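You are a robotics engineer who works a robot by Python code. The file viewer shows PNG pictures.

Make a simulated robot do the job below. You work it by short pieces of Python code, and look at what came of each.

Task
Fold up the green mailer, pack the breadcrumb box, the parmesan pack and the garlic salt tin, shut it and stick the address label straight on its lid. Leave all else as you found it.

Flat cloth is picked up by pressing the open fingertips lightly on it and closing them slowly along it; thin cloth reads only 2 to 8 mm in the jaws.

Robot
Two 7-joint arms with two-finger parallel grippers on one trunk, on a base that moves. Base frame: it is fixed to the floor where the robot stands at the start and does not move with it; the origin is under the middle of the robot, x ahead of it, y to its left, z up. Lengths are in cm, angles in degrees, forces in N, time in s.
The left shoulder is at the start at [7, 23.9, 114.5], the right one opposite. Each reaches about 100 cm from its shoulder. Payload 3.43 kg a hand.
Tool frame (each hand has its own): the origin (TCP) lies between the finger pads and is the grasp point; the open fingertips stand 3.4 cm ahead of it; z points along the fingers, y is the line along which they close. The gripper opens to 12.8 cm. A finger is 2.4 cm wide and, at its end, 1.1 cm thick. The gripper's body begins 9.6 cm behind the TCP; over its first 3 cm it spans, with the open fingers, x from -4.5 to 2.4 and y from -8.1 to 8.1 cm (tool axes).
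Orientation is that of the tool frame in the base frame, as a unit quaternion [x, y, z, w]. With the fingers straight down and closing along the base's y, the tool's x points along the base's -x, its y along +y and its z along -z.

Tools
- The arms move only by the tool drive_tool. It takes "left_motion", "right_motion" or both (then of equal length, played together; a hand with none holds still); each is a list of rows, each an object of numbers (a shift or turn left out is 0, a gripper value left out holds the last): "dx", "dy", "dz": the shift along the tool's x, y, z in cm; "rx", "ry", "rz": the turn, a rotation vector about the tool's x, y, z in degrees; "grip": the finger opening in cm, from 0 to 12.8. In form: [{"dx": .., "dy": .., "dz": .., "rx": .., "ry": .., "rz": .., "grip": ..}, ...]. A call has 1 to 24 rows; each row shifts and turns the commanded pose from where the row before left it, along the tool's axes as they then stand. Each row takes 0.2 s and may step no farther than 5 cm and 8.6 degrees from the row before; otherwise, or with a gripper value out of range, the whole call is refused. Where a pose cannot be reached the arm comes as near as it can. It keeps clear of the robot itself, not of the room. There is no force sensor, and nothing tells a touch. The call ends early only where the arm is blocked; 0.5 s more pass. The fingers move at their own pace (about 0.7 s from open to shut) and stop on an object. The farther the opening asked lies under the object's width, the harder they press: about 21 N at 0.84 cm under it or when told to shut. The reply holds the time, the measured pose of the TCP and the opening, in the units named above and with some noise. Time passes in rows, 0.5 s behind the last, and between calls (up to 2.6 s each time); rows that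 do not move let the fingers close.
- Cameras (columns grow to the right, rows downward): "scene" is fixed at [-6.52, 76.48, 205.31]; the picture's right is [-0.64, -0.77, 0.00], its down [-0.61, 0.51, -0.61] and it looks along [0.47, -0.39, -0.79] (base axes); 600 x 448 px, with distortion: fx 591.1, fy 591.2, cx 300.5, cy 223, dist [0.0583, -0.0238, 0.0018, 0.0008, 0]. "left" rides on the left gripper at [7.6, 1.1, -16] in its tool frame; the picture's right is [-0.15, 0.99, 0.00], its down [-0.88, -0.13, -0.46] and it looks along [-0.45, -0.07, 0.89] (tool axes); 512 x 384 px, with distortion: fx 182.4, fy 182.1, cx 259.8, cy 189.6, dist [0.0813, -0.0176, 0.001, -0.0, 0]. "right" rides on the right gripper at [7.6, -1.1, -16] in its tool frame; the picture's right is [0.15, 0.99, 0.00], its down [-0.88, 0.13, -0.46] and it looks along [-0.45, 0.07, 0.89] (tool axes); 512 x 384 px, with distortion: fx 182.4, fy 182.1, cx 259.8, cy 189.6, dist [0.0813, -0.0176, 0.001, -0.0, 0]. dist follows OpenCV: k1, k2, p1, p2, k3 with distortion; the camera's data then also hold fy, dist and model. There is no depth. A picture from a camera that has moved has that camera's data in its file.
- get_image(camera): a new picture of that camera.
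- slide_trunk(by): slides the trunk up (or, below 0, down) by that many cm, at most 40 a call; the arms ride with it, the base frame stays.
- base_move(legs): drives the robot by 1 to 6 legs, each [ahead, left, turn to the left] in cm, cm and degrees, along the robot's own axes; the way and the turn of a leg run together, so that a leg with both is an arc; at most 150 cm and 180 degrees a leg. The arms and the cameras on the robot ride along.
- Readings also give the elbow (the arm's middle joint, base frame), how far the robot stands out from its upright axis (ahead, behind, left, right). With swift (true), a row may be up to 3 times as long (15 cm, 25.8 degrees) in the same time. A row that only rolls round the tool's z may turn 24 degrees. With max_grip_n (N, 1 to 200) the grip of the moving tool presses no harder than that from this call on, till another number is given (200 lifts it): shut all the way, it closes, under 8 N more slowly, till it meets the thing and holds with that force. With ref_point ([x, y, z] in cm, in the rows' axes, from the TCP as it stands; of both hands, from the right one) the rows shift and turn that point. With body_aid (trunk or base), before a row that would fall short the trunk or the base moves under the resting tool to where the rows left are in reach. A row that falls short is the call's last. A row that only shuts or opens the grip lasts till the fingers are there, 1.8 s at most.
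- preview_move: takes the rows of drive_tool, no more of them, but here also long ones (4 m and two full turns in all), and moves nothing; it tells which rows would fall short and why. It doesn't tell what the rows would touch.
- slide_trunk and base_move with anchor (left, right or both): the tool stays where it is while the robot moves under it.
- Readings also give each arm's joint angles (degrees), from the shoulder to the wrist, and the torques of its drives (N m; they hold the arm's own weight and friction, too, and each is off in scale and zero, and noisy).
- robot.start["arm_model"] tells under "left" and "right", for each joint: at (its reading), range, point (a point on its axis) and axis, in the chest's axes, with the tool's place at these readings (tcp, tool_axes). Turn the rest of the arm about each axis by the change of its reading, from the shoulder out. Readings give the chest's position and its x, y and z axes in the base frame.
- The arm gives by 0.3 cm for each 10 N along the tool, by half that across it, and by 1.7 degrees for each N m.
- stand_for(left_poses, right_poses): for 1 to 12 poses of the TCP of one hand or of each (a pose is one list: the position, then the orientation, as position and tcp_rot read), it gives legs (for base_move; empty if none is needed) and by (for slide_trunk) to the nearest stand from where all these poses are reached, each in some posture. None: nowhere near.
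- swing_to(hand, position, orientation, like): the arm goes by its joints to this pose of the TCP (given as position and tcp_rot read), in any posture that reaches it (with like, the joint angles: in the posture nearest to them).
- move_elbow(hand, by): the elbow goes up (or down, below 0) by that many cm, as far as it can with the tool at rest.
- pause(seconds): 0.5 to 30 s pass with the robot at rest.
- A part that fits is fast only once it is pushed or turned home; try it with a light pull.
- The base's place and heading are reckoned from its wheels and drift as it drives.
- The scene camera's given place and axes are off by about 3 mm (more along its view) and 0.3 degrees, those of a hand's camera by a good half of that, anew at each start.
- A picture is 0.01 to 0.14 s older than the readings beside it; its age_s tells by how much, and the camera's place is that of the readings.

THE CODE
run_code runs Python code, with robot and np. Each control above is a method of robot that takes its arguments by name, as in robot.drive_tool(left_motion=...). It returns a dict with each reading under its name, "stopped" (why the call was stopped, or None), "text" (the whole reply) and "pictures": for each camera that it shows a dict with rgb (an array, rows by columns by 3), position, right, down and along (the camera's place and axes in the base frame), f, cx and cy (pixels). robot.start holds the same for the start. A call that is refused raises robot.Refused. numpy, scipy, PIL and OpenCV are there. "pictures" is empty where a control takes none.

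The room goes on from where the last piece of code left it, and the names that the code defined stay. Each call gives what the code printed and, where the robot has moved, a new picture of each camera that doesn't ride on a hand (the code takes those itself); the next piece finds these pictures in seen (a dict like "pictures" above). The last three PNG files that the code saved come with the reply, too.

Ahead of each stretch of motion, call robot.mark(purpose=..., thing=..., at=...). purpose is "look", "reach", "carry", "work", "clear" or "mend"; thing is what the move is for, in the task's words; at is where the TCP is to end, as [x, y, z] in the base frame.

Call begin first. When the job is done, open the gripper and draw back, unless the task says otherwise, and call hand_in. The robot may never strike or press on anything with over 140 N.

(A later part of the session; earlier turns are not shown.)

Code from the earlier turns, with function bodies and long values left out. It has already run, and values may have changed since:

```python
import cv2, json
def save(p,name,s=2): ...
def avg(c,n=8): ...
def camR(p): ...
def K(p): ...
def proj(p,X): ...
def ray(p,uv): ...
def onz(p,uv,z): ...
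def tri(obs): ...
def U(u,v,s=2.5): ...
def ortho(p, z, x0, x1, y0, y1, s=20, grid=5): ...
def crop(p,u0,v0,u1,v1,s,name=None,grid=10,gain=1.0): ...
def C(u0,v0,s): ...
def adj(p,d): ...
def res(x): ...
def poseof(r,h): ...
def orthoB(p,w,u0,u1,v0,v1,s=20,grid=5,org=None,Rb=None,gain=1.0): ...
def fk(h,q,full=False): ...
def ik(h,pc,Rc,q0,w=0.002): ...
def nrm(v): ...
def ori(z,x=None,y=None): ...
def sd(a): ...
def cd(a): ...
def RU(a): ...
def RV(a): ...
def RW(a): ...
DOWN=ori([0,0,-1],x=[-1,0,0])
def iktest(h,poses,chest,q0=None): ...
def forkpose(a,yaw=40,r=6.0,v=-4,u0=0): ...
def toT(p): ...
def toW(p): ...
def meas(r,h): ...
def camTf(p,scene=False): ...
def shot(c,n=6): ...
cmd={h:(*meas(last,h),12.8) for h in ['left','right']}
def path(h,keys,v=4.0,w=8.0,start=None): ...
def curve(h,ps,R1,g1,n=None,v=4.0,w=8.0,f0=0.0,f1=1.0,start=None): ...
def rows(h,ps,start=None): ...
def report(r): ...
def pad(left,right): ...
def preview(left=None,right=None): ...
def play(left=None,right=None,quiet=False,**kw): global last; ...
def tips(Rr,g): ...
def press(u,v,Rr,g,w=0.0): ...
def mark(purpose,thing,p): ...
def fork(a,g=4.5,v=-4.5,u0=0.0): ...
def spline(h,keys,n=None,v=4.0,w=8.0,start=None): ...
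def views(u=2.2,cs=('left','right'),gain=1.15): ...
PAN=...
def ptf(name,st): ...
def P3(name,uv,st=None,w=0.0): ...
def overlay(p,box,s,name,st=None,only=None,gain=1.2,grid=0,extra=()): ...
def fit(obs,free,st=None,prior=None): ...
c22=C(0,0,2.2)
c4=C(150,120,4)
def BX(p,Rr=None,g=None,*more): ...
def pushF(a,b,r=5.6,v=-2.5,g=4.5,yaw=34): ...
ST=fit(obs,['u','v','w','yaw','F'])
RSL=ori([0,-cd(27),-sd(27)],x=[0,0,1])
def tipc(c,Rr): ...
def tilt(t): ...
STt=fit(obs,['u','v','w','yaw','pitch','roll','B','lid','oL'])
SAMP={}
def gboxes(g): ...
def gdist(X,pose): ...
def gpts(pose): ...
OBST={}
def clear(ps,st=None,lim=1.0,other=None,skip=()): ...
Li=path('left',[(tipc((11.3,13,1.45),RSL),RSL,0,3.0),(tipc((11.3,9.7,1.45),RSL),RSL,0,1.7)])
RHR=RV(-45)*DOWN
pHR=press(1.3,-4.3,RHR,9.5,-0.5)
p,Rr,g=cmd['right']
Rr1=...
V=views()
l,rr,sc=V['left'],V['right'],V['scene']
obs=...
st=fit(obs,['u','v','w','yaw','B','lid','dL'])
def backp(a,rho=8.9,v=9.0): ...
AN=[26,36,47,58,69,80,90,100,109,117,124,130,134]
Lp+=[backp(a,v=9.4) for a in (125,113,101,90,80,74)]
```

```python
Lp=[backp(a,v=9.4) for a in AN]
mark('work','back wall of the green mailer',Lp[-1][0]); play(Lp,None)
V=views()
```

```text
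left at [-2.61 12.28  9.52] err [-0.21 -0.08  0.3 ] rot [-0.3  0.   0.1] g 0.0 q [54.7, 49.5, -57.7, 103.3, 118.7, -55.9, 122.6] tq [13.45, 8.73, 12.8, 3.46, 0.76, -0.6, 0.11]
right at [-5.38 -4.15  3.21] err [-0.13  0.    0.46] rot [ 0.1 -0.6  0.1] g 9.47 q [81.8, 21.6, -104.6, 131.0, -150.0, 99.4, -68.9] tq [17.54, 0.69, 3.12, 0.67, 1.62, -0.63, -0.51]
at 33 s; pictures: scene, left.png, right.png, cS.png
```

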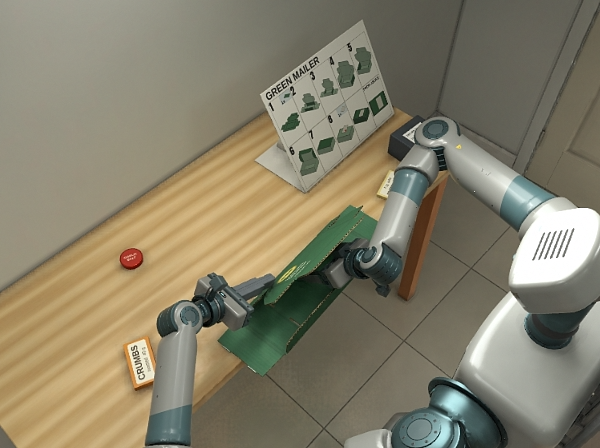

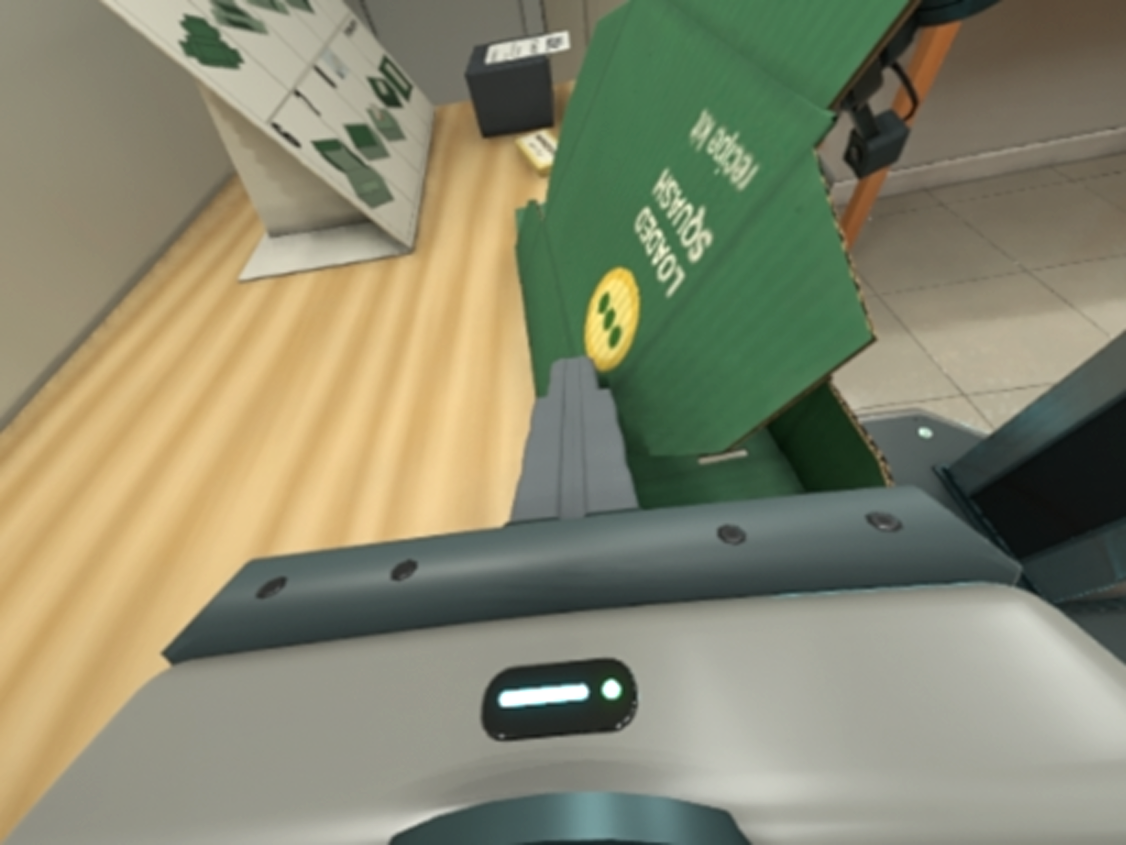

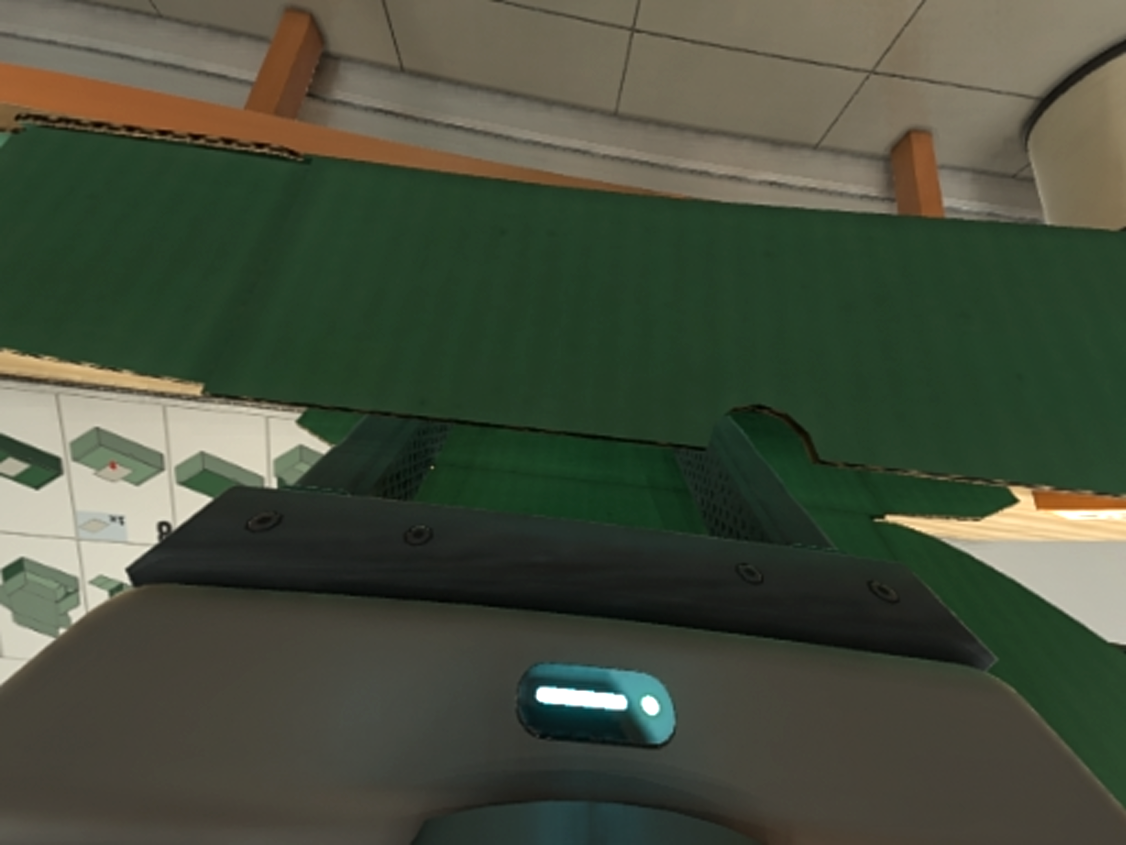

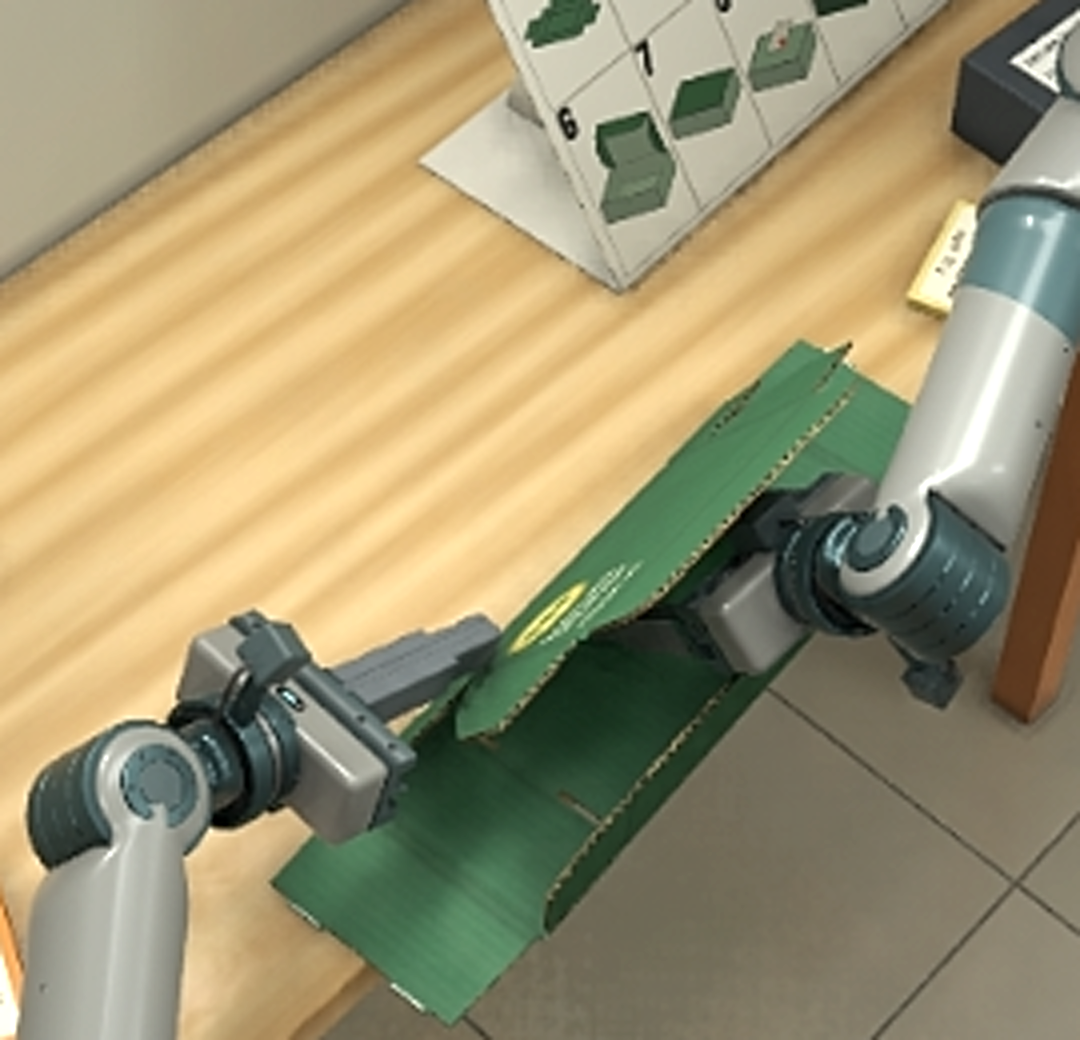

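```python
l,rr,sc=V['left'],V['right'],V['scene']
obs=[(l,c22(698,461),'floor',(-2.35,10.95)),(l,c22(747,454),'floor',(-5.48,10.95)),
(l,c22(874,338),'dL',(25.85,16.4)),(l,c22(722,450),'dL',(20.3,16.4)),(l,c22(835,116),'lid',(28.55,10.45)),(l,c22(813,150),'lid',(28,10.45)),(l,c22(545,275),'lid',((14.2,10),(14.2,-10))),(l,c22(568,345),'lid',((14.2,10),(14.2,-10))),
(sc,c4(451,1026),'iL',(-6.8,25.65)),(sc,c4(271,883),'iL',(6.8,25.65)),(sc,c4(801,339),'iR',(6.8,-25.65)),(sc,c4(560,793),'floor',(-2.35,10.95)),(sc,c4(851,343),'dR',(25.85,-16.4)),
(rr,c22(706,447),'F',(-14.15,-1.15)),(rr,c22(815,462),'F',(-14.15,1.15)),(rr,c22(203,394),'F',(-14.15,-11.25)),(rr,c22(1015,500),'eBL',(12.4,18.2)),(rr,c22(878,519),'B',(14.2,11.25))]
ST.update(B=115,lid=0,dL=0)
ST=fit(obs,['u','v','w','yaw','B','lid','dL','F'])
overlay(l,(180,0,450,260),4.5,'left.png');overlay(rr,(0,0,512,320),3,'right.png');overlay(sc,(200,190,400,390),6,'cS.png');
```

```text
{'u': -6.39, 'v': -0.39, 'w': 0.04, 'yaw': 4.78, 'B': 117.24, 'lid': 9.32, 'dL': 9.55, 'F': 85.7} res [-0.9 -1.6 -0.9 -2.8  1.  -0.2 -0.9  0.4 -2.   3.4  0.1 -2.6 -2.8  0.5  1.   0.3  0.6  0.3  0.   0.1  0.6  0.1  1.8  0.7 -1.5 -0.1  1.8 -1.2  0.8  0.6 -0.5
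  2.7  1.7  0.5]
at 33 s; pictures: left.png, right.png, cS.png
```

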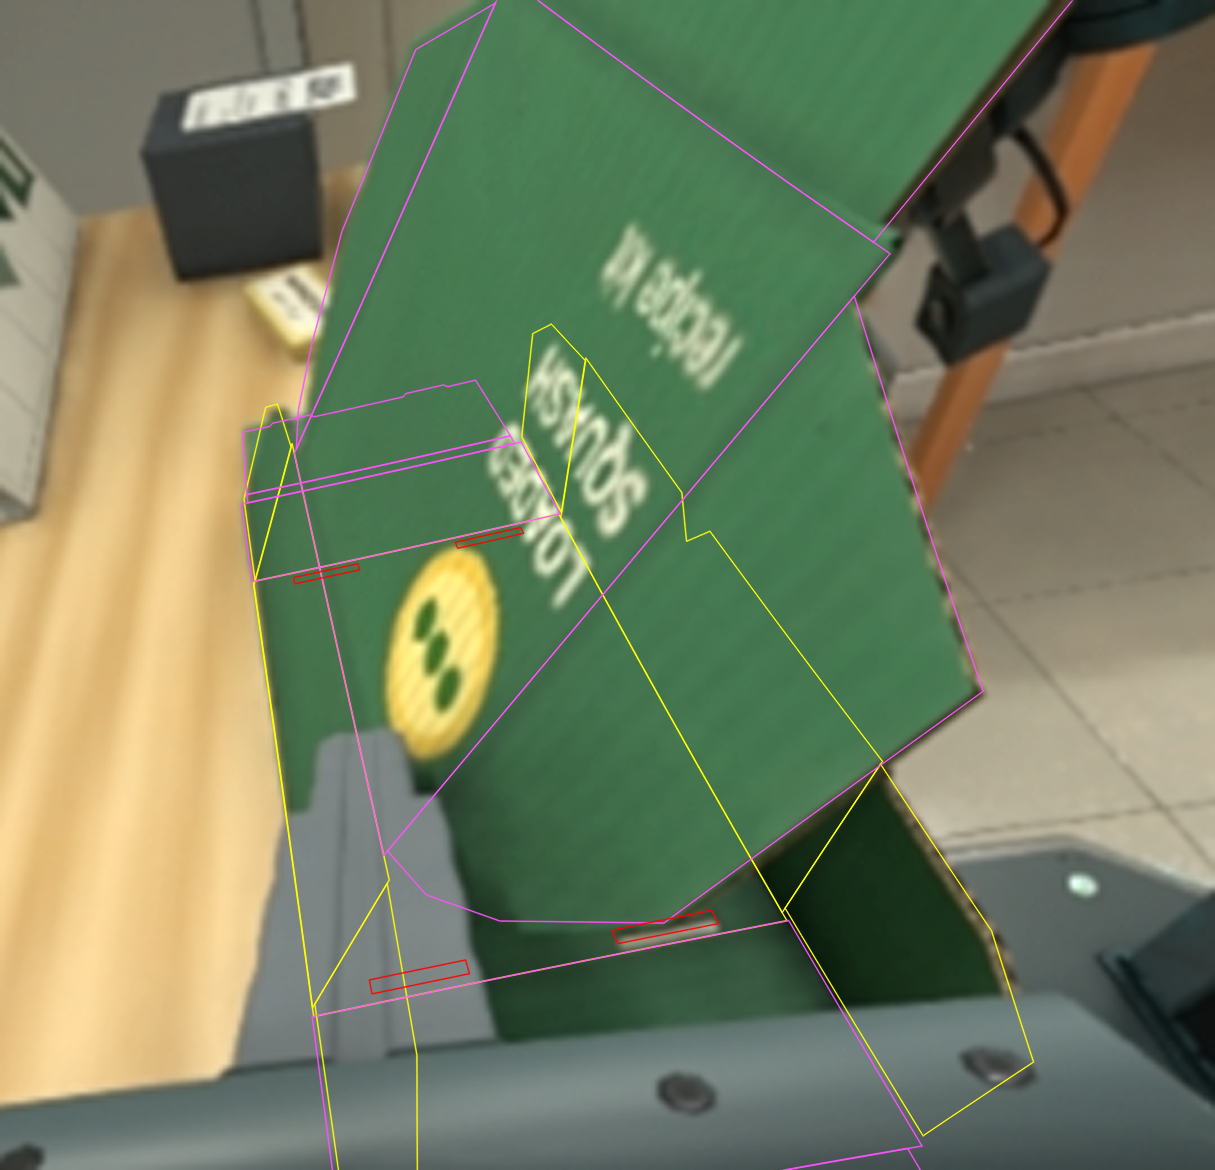

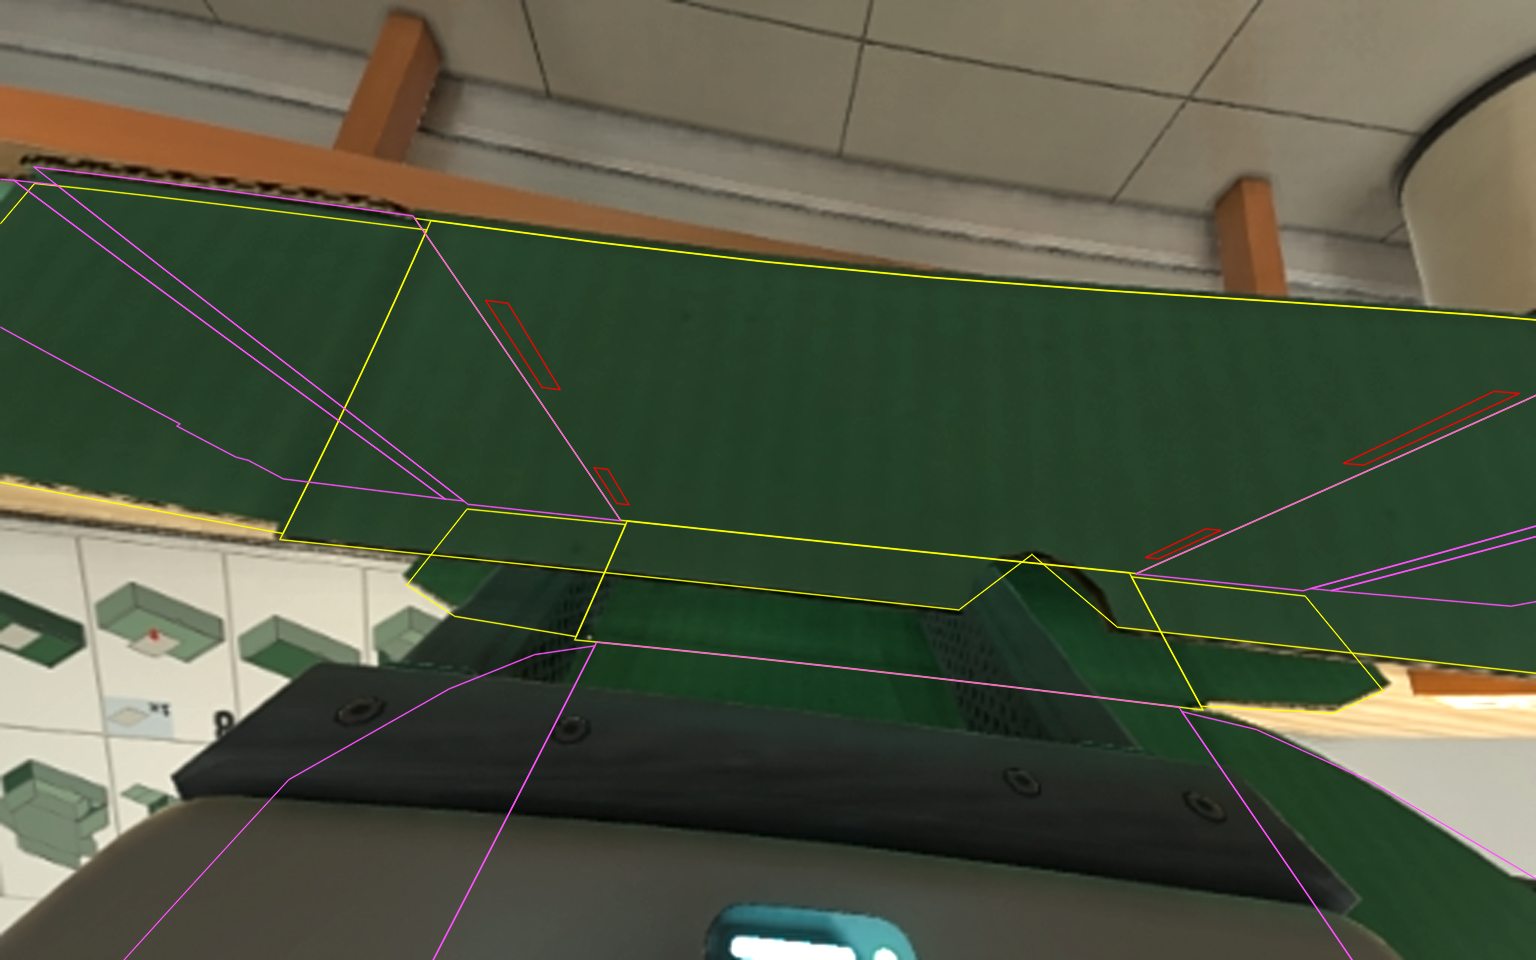

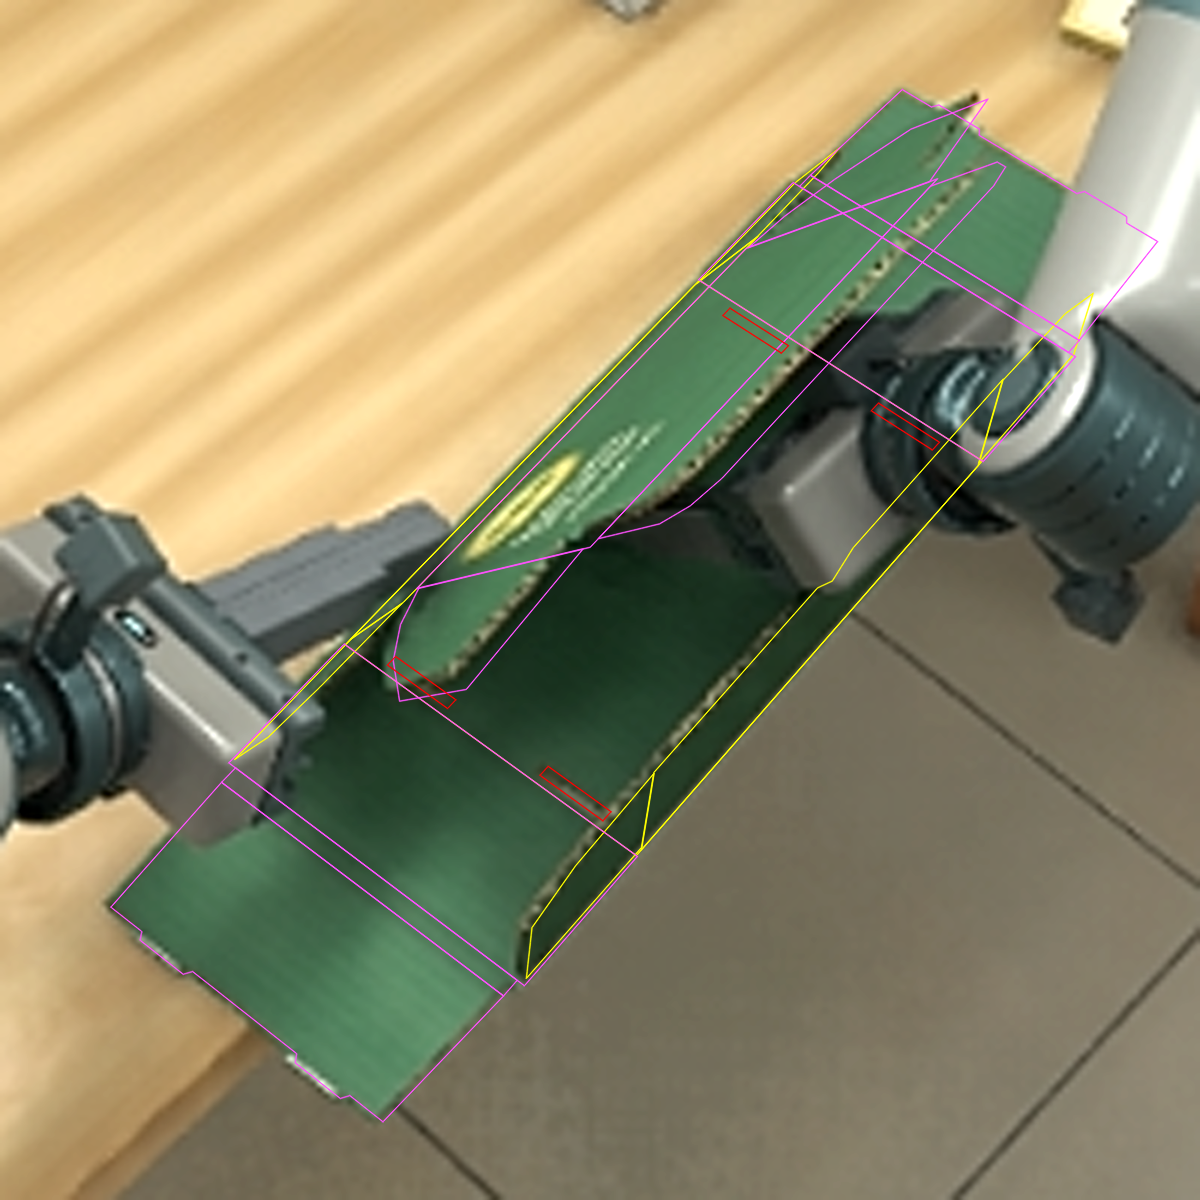

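```python
ST['w']=0
for lid in (-10,-15,-20,-25):
    print(lid); clear([cmd['right']],dict(ST,B=137,lid=lid,dL=0),skip=('floor',))
def lidp(Ba,la,r,v=9.2):
    a=Ba+la; d=np.array([cd(a),0,sd(a)]); n=np.array([-sd(a),0,cd(a)])
    c=np.array([7.4,v,0])+6.8*np.array([cd(Ba),0,sd(Ba)])+r*d-n*(0.3+1.1*abs(sd(a))+1.07*abs(cd(a)))
    return BX(tipc(c,RSL),RSL,0.0)
print(cmd['left'][0]); 
for k in[(117,9.3,2.1),(124,0,1.8),(131,-10,1.4),(138,-20,1.1)]: print(lidp(*k)[0])
```

```text
-10
0 [-5.26 -4.15  2.75] F/body 1.0; B/tip+ 0.9; lid/body -1.0; T/body -0.4; dR/body 0.2; table -0.2
-15
0 [-5.26 -4.15  2.75] F/body 1.0; B/tip+ 0.9; lid/body -0.3; T/body 0.8; dR/body 0.7; table -0.2
-20
0 [-5.26 -4.15  2.75] F/body 1.0; B/tip+ 0.9; lid/body 0.5; table -0.2
-25
0 [-5.26 -4.15  2.75] F/body 1.0; B/tip+ 0.9; lid/tip+ 0.9; table -0.2
[-2.4  12.36  9.22]
[-2.89 12.18 10.37]
[-3.33 12.14  9.69]
[-3.67 12.11  8.8 ]
[-4.02 12.08  7.9 ]
at 33 s; pictures: none, as the robot has not moved
```

```python
p,Rr,g=cmd['right']; Rp=path('right',[(p+[0,0,-0.4],Rr,g,0.2)])
e=lidp(138,-18,0.7); print(e[0])
Lp=[cmd['left']]*2+path('left',[(*e,0.5)])
mark('work','back wall of the green mailer',Lp[-1][0]); play(Lp,Rp)
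V=views()
```

```text
[-3.88 12.09  7.59]
left at [-3.89 12.32  8.06] err [-0.01  0.22  0.47] rot [-0.5 -0.2 -0.2] g 0.0 q [52.1, 52.3, -58.8, 108.8, 114.0, -48.3, 127.8] tq [9.97, 8.68, 5.96, 3.16, -0.42, -1.52, 0.05]
right at [-5.39 -4.06  3.18] err [-0.14  0.09  0.83] rot [ 0.  -1.5  0.1] g 9.47 q [81.6, 21.3, -105.0, 130.9, -151.0, 99.7, -68.7] tq [14.64, 0.27, 0.87, 0.6, 2.5, -0.98, -0.4]
at 35 s; pictures: scene, left.png, right.png, cS.png
```

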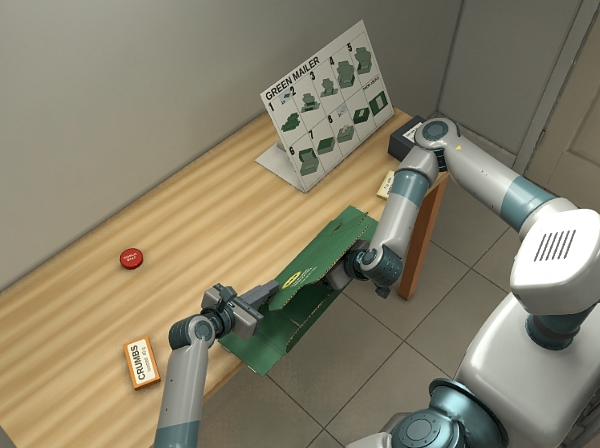

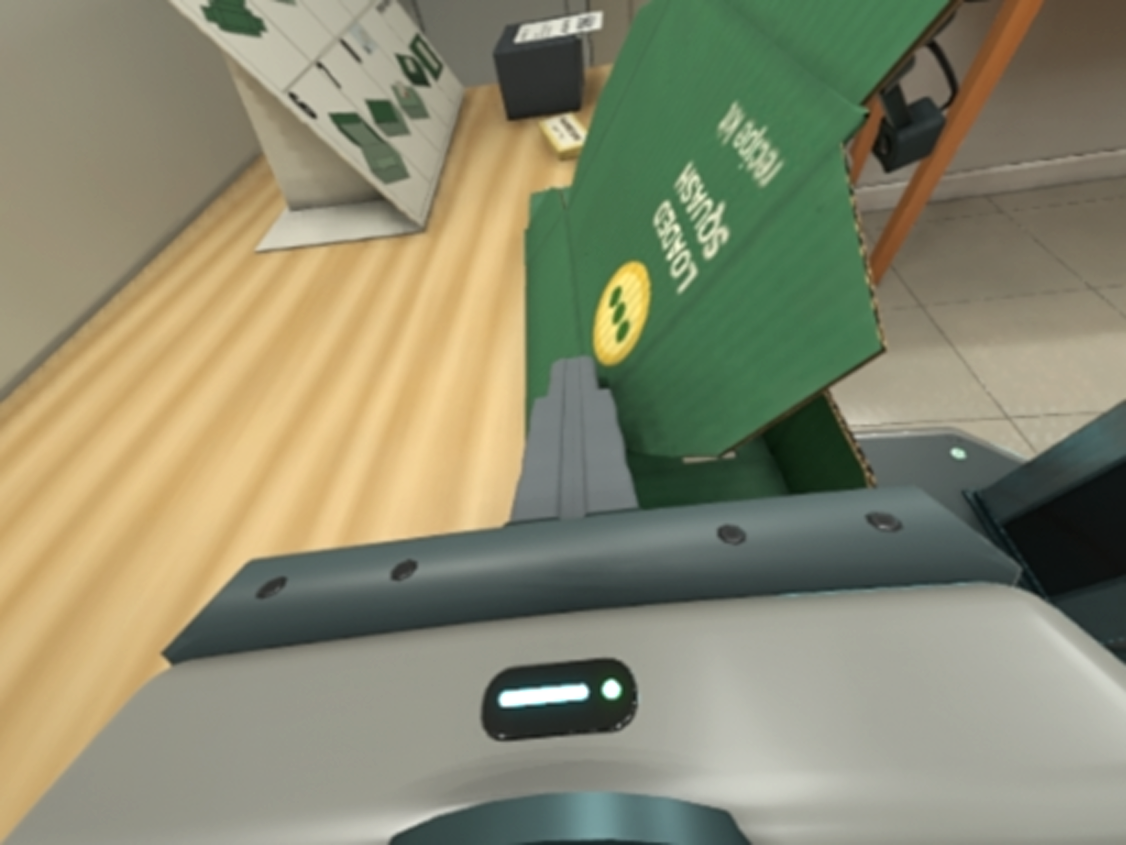

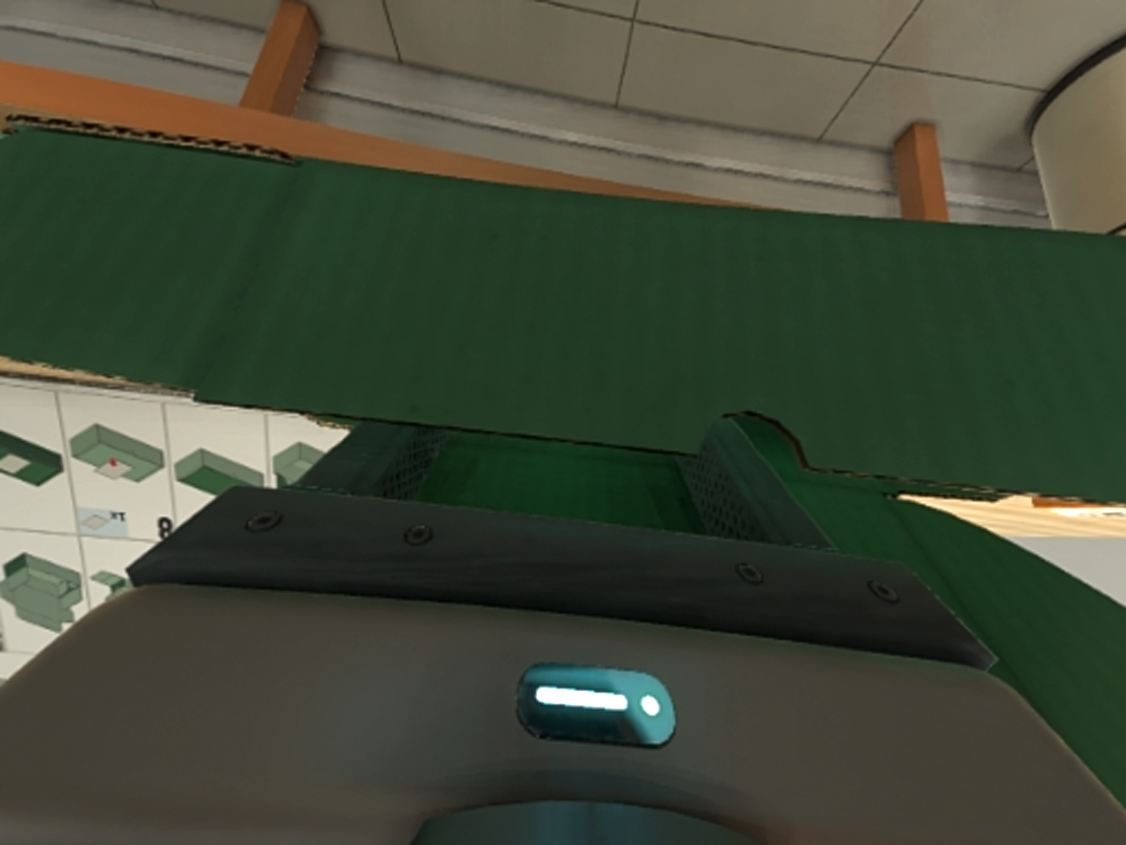

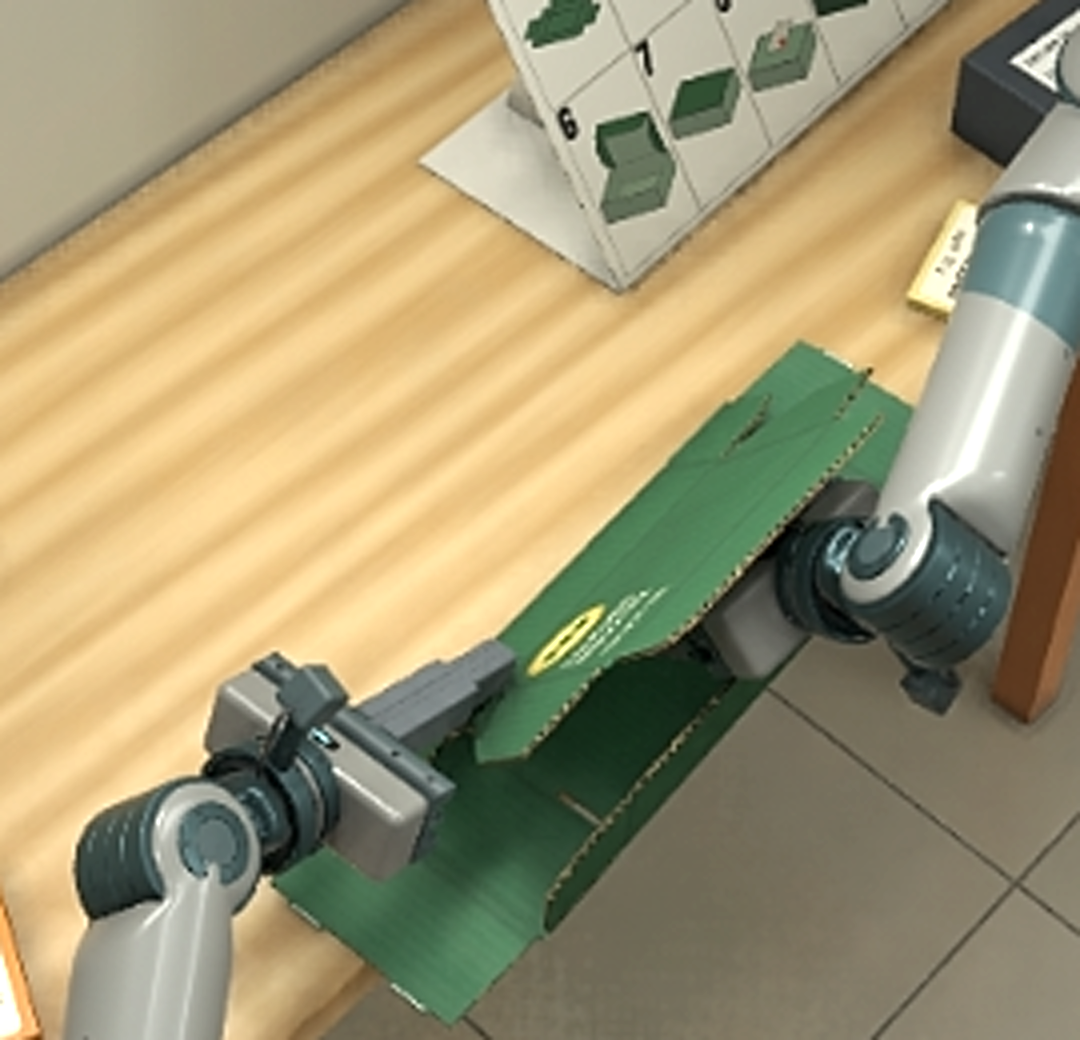

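```python
l,rr,sc=V['left'],V['right'],V['scene']
obs=[(l,c22(683,461),'floor',(-2.35,10.95)),(l,c22(735,455),'floor',(-5.48,10.95)),(l,c22(528,330),'floor',((7.4,10),(7.4,-10))),
(l,c22(885,348),'dL',(25.85,16.4)),(l,c22(722,456),'dL',(20.3,16.4)),(l,c22(866,110),'lid',(28.55,10.45)),(l,c22(567,210),'lid',(14.2,-10.45)),(l,c22(580,335),'lid',((14.2,10),(14.2,-10))),
(sc,c4(451,1026),'iL',(-6.8,25.65)),(sc,c4(273,883),'iL',(6.8,25.65)),(sc,c4(803,339),'iR',(6.8,-25.65)),(sc,c4(871,368),'dR',(25.85,-16.4)),(sc,c4(770,397),'eBR',(12.4,-18.2)),(sc,c4(724,457),'B',(14.2,-11.25)),
(rr,c22(1005,494),'eBL',(12.4,18.2)),(rr,c22(893,497),'B',(14.2,11.25))]
ST=fit(obs,['u','v','yaw','B','lid','dL','dR'])
```

```text
{'u': -6.54, 'v': -0.38, 'yaw': 3.62, 'B': 128.91, 'lid': -1.67, 'dL': 13.41, 'dR': -4.72} res [-0.1 -1.9  0.5 -1.6 -0.7  1.5  0.9 -1.7 -0.7 -2.5  1.7  0.2 -0.8  1.  -0.8 -0.1 -0.7 -0.9  1.8  1.1  1.  -0.9  1.6 -0.8  0.1 -0.1  5.1 -1.1 -1.9  1.4]
at 35 s; pictures: none, as the robot has not moved
```

```python
p,Rr,g=cmd['left']
Lp=path('left',[(p+[-0.65,-0.05,-1.0],Rr,g,0.45)]); Lp+=[Lp[-1]]*4
Lp+=[backp(a,rho=7.8,v=9.6) for a in (128,118,106,94,82,72)]
for q in Lp: print(q[0])
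mark('work','back wall of the green mailer',Lp[-1][0]); play(Lp,None)
V=views()
```

```text
[-4.09 12.08  7.26]
[-4.31 12.06  6.93]
[-4.53 12.04  6.59]
[-4.53 12.04  6.59]
[-4.53 12.04  6.59]
[-4.53 12.04  6.59]
[-4.53 12.04  6.59]
[-3.31 12.48  8.81]
[-2.04 12.56  9.26]
[-0.51 12.66  9.5 ]
[ 0.97 12.75  9.43]
[ 2.65 12.86  9.05]
[ 4.05 12.95  8.44]
left at [ 3.72 13.04  8.64] err [-0.33  0.09  0.2 ] rot [-0.1 -0.1 -0.2] g 0.0 q [56.5, 44.9, -56.9, 92.4, 117.7, -57.9, 120.5] tq [16.28, 5.23, 13.57, 3.07, 0.71, 0.8, 0.14]
right at [-5.35 -4.07  3.2 ] err [-0.1   0.08  0.85] rot [ 0.  -1.1  0.1] g 9.47 q [81.6, 21.4, -104.8, 130.9, -150.6, 99.6, -68.8] tq [14.55, 0.69, 1.18, 0.4, 2.65, -1.16, -0.48]
at 39 s; pictures: scene, left.png, right.png, cS.png
```

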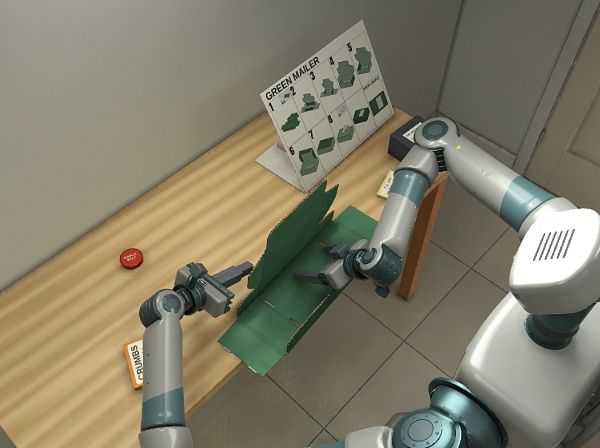

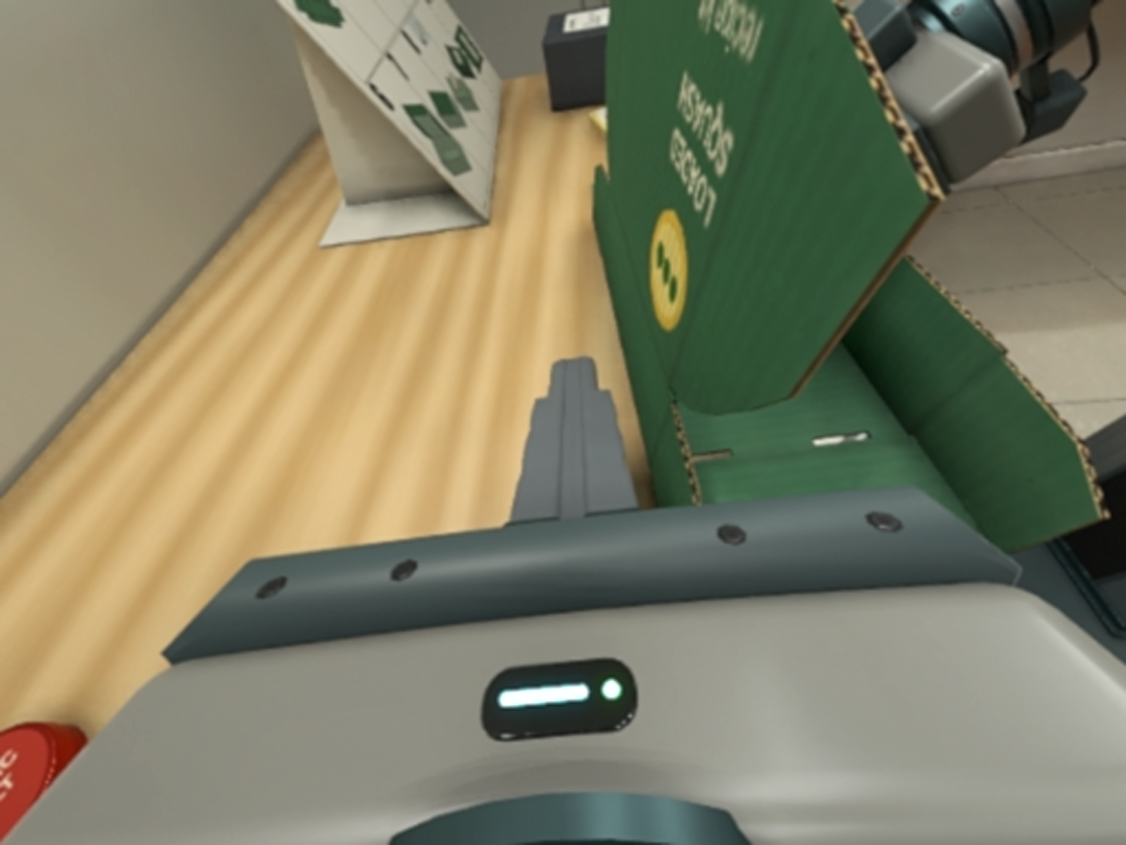

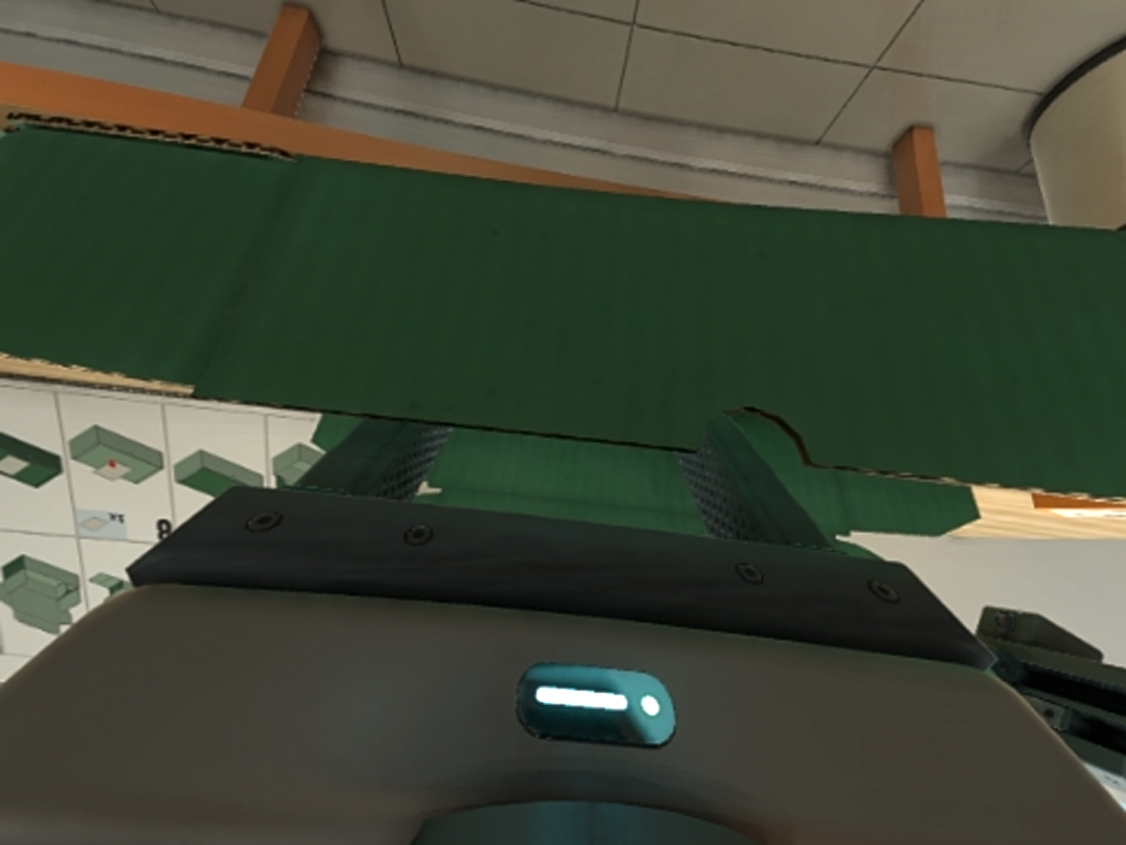

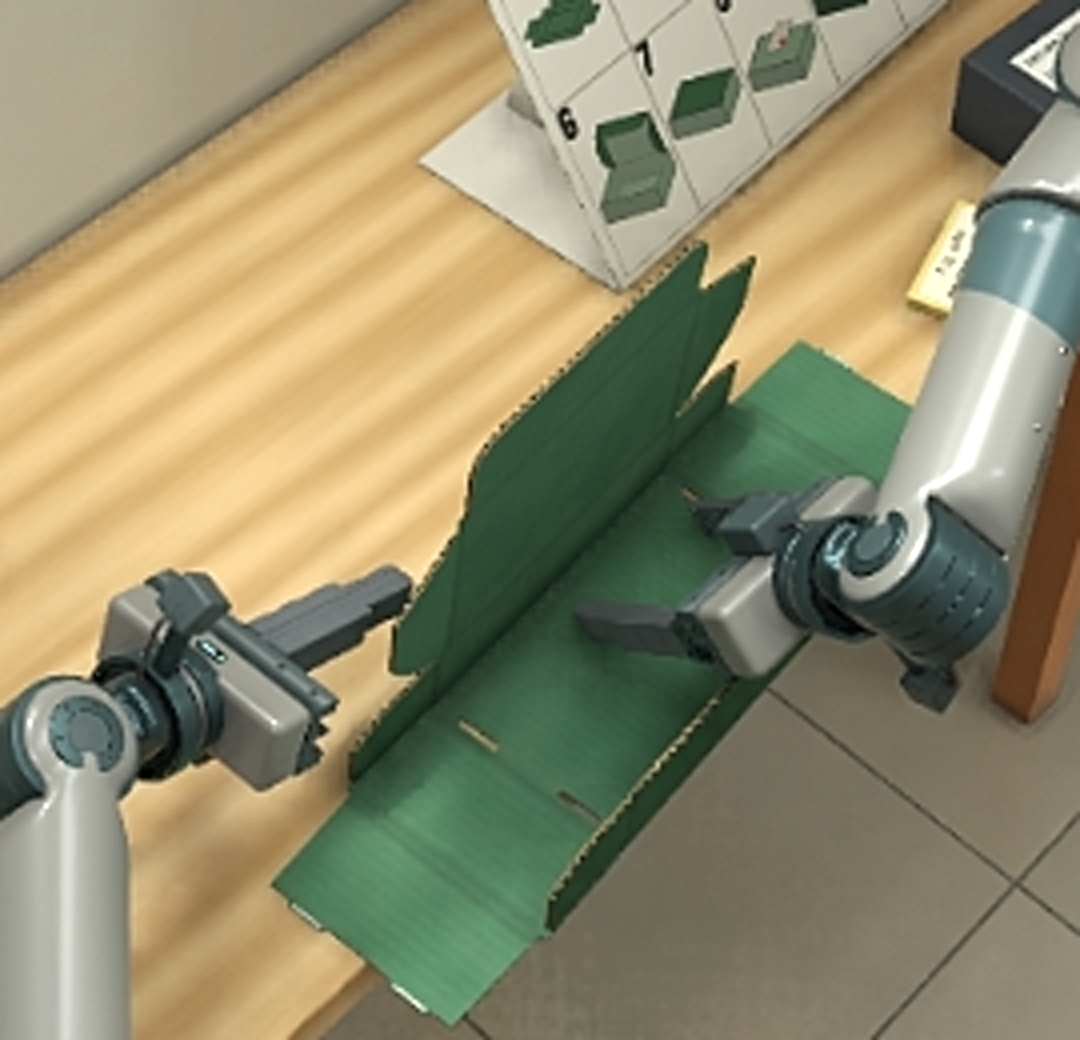

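```python
l,rr,sc=V['left'],V['right'],V['scene']
obs=[(l,c22(812,443),'floor',(-2.35,10.95)),(l,c22(871,435),'floor',(-5.48,10.95)),(l,c22(733,453),'floor',(2.35,10.95)),
(l,c22(942,195),'dL',(25.85,16.4)),(l,c22(797,396),'dL',(20.3,16.4)),(l,c22(675,400),'B',(14.1,11.25)),(l,c22(1005,352),'F',(-14.15,11.25)),(l,c22(1105,515),'eFL',(-12.4,18.2)),
(sc,c4(451,1026),'iL',(-6.8,25.65)),(sc,c4(272,885),'iL',(6.8,25.65)),(sc,c4(803,339),'iR',(6.8,-25.65)),(sc,c4(754,258),'dR',(25.85,-16.4)),(sc,c4(736,363),'eBR',(12.4,-18.2)),(sc,c4(459,722),'floor',(5.48,10.95)),(sc,c4(497,750),'floor',(2.35,10.95)),(sc,c4(600,336),'T',((34.8,8),(34.8,-8))),
(rr,c22(979,518),'eBL',(12.4,18.2)),(rr,c22(946,536),'eBL',(13.66,15.8)),(rr,c22(311,441),'eBR',(12.4,-18.2)),(rr,c22(697,451),'F',(-14.15,-1.15)),(rr,c22(805,465),'F',(-14.15,1.15)),(rr,c22(192,397),'F',(-14.15,-11.25))]
ST.update(B=90,lid=0,dL=0,dR=0)
for HW in(0.0,-0.15):
    st=fit(obs,['u','v','yaw','B','lid','dL','F'])
ST=st
overlay(l,(250,0,512,270),4.5,'left.png');overlay(sc,(200,170,400,390),6,'cS.png');
```

```text
{'u': -6.42, 'v': -0.35, 'yaw': 4.93, 'B': 98.8, 'lid': -1.14, 'dL': 9.41, 'F': 85.73} res [-0.2 -2.  -1.5 -1.7 -0.9 -1.5  0.3 -2.  -1.2 -0.7 -0.4 -1.2 -1.5 -2.9 -1.9 -3.1  1.2  0.8  0.5  0.3 -0.8  0.2  0.9 -0.9  0.9 -0.1  0.4 -0.1  1.   0.1 -0.2
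  2.9 -0.2 -1.1  0.   0.4  1.   0.2 -1.4  4.2 -1.9  2.8 -0.5]
{'u': -6.53, 'v': -0.37, 'yaw': 4.98, 'B': 96.03, 'lid': 1.46, 'dL': 11.52, 'F': 85.42} res [ 0.7 -2.2 -0.6 -2.   0.  -1.7  0.1  0.4 -0.2 -0.5 -1.  -0.4 -2.6 -2.  -3.6 -2.6  1.7  1.1  0.9  0.7 -0.5  0.4  0.5 -0.8  0.9  0.2  0.8  0.1  1.4  0.3  0.1
  2.8 -1.4 -1.6 -1.2  0.7 -0.1 -0.2 -4.4  3.5 -5.1  3.9 -3.4]
at 39 s; pictures: left.png, cS.png
```

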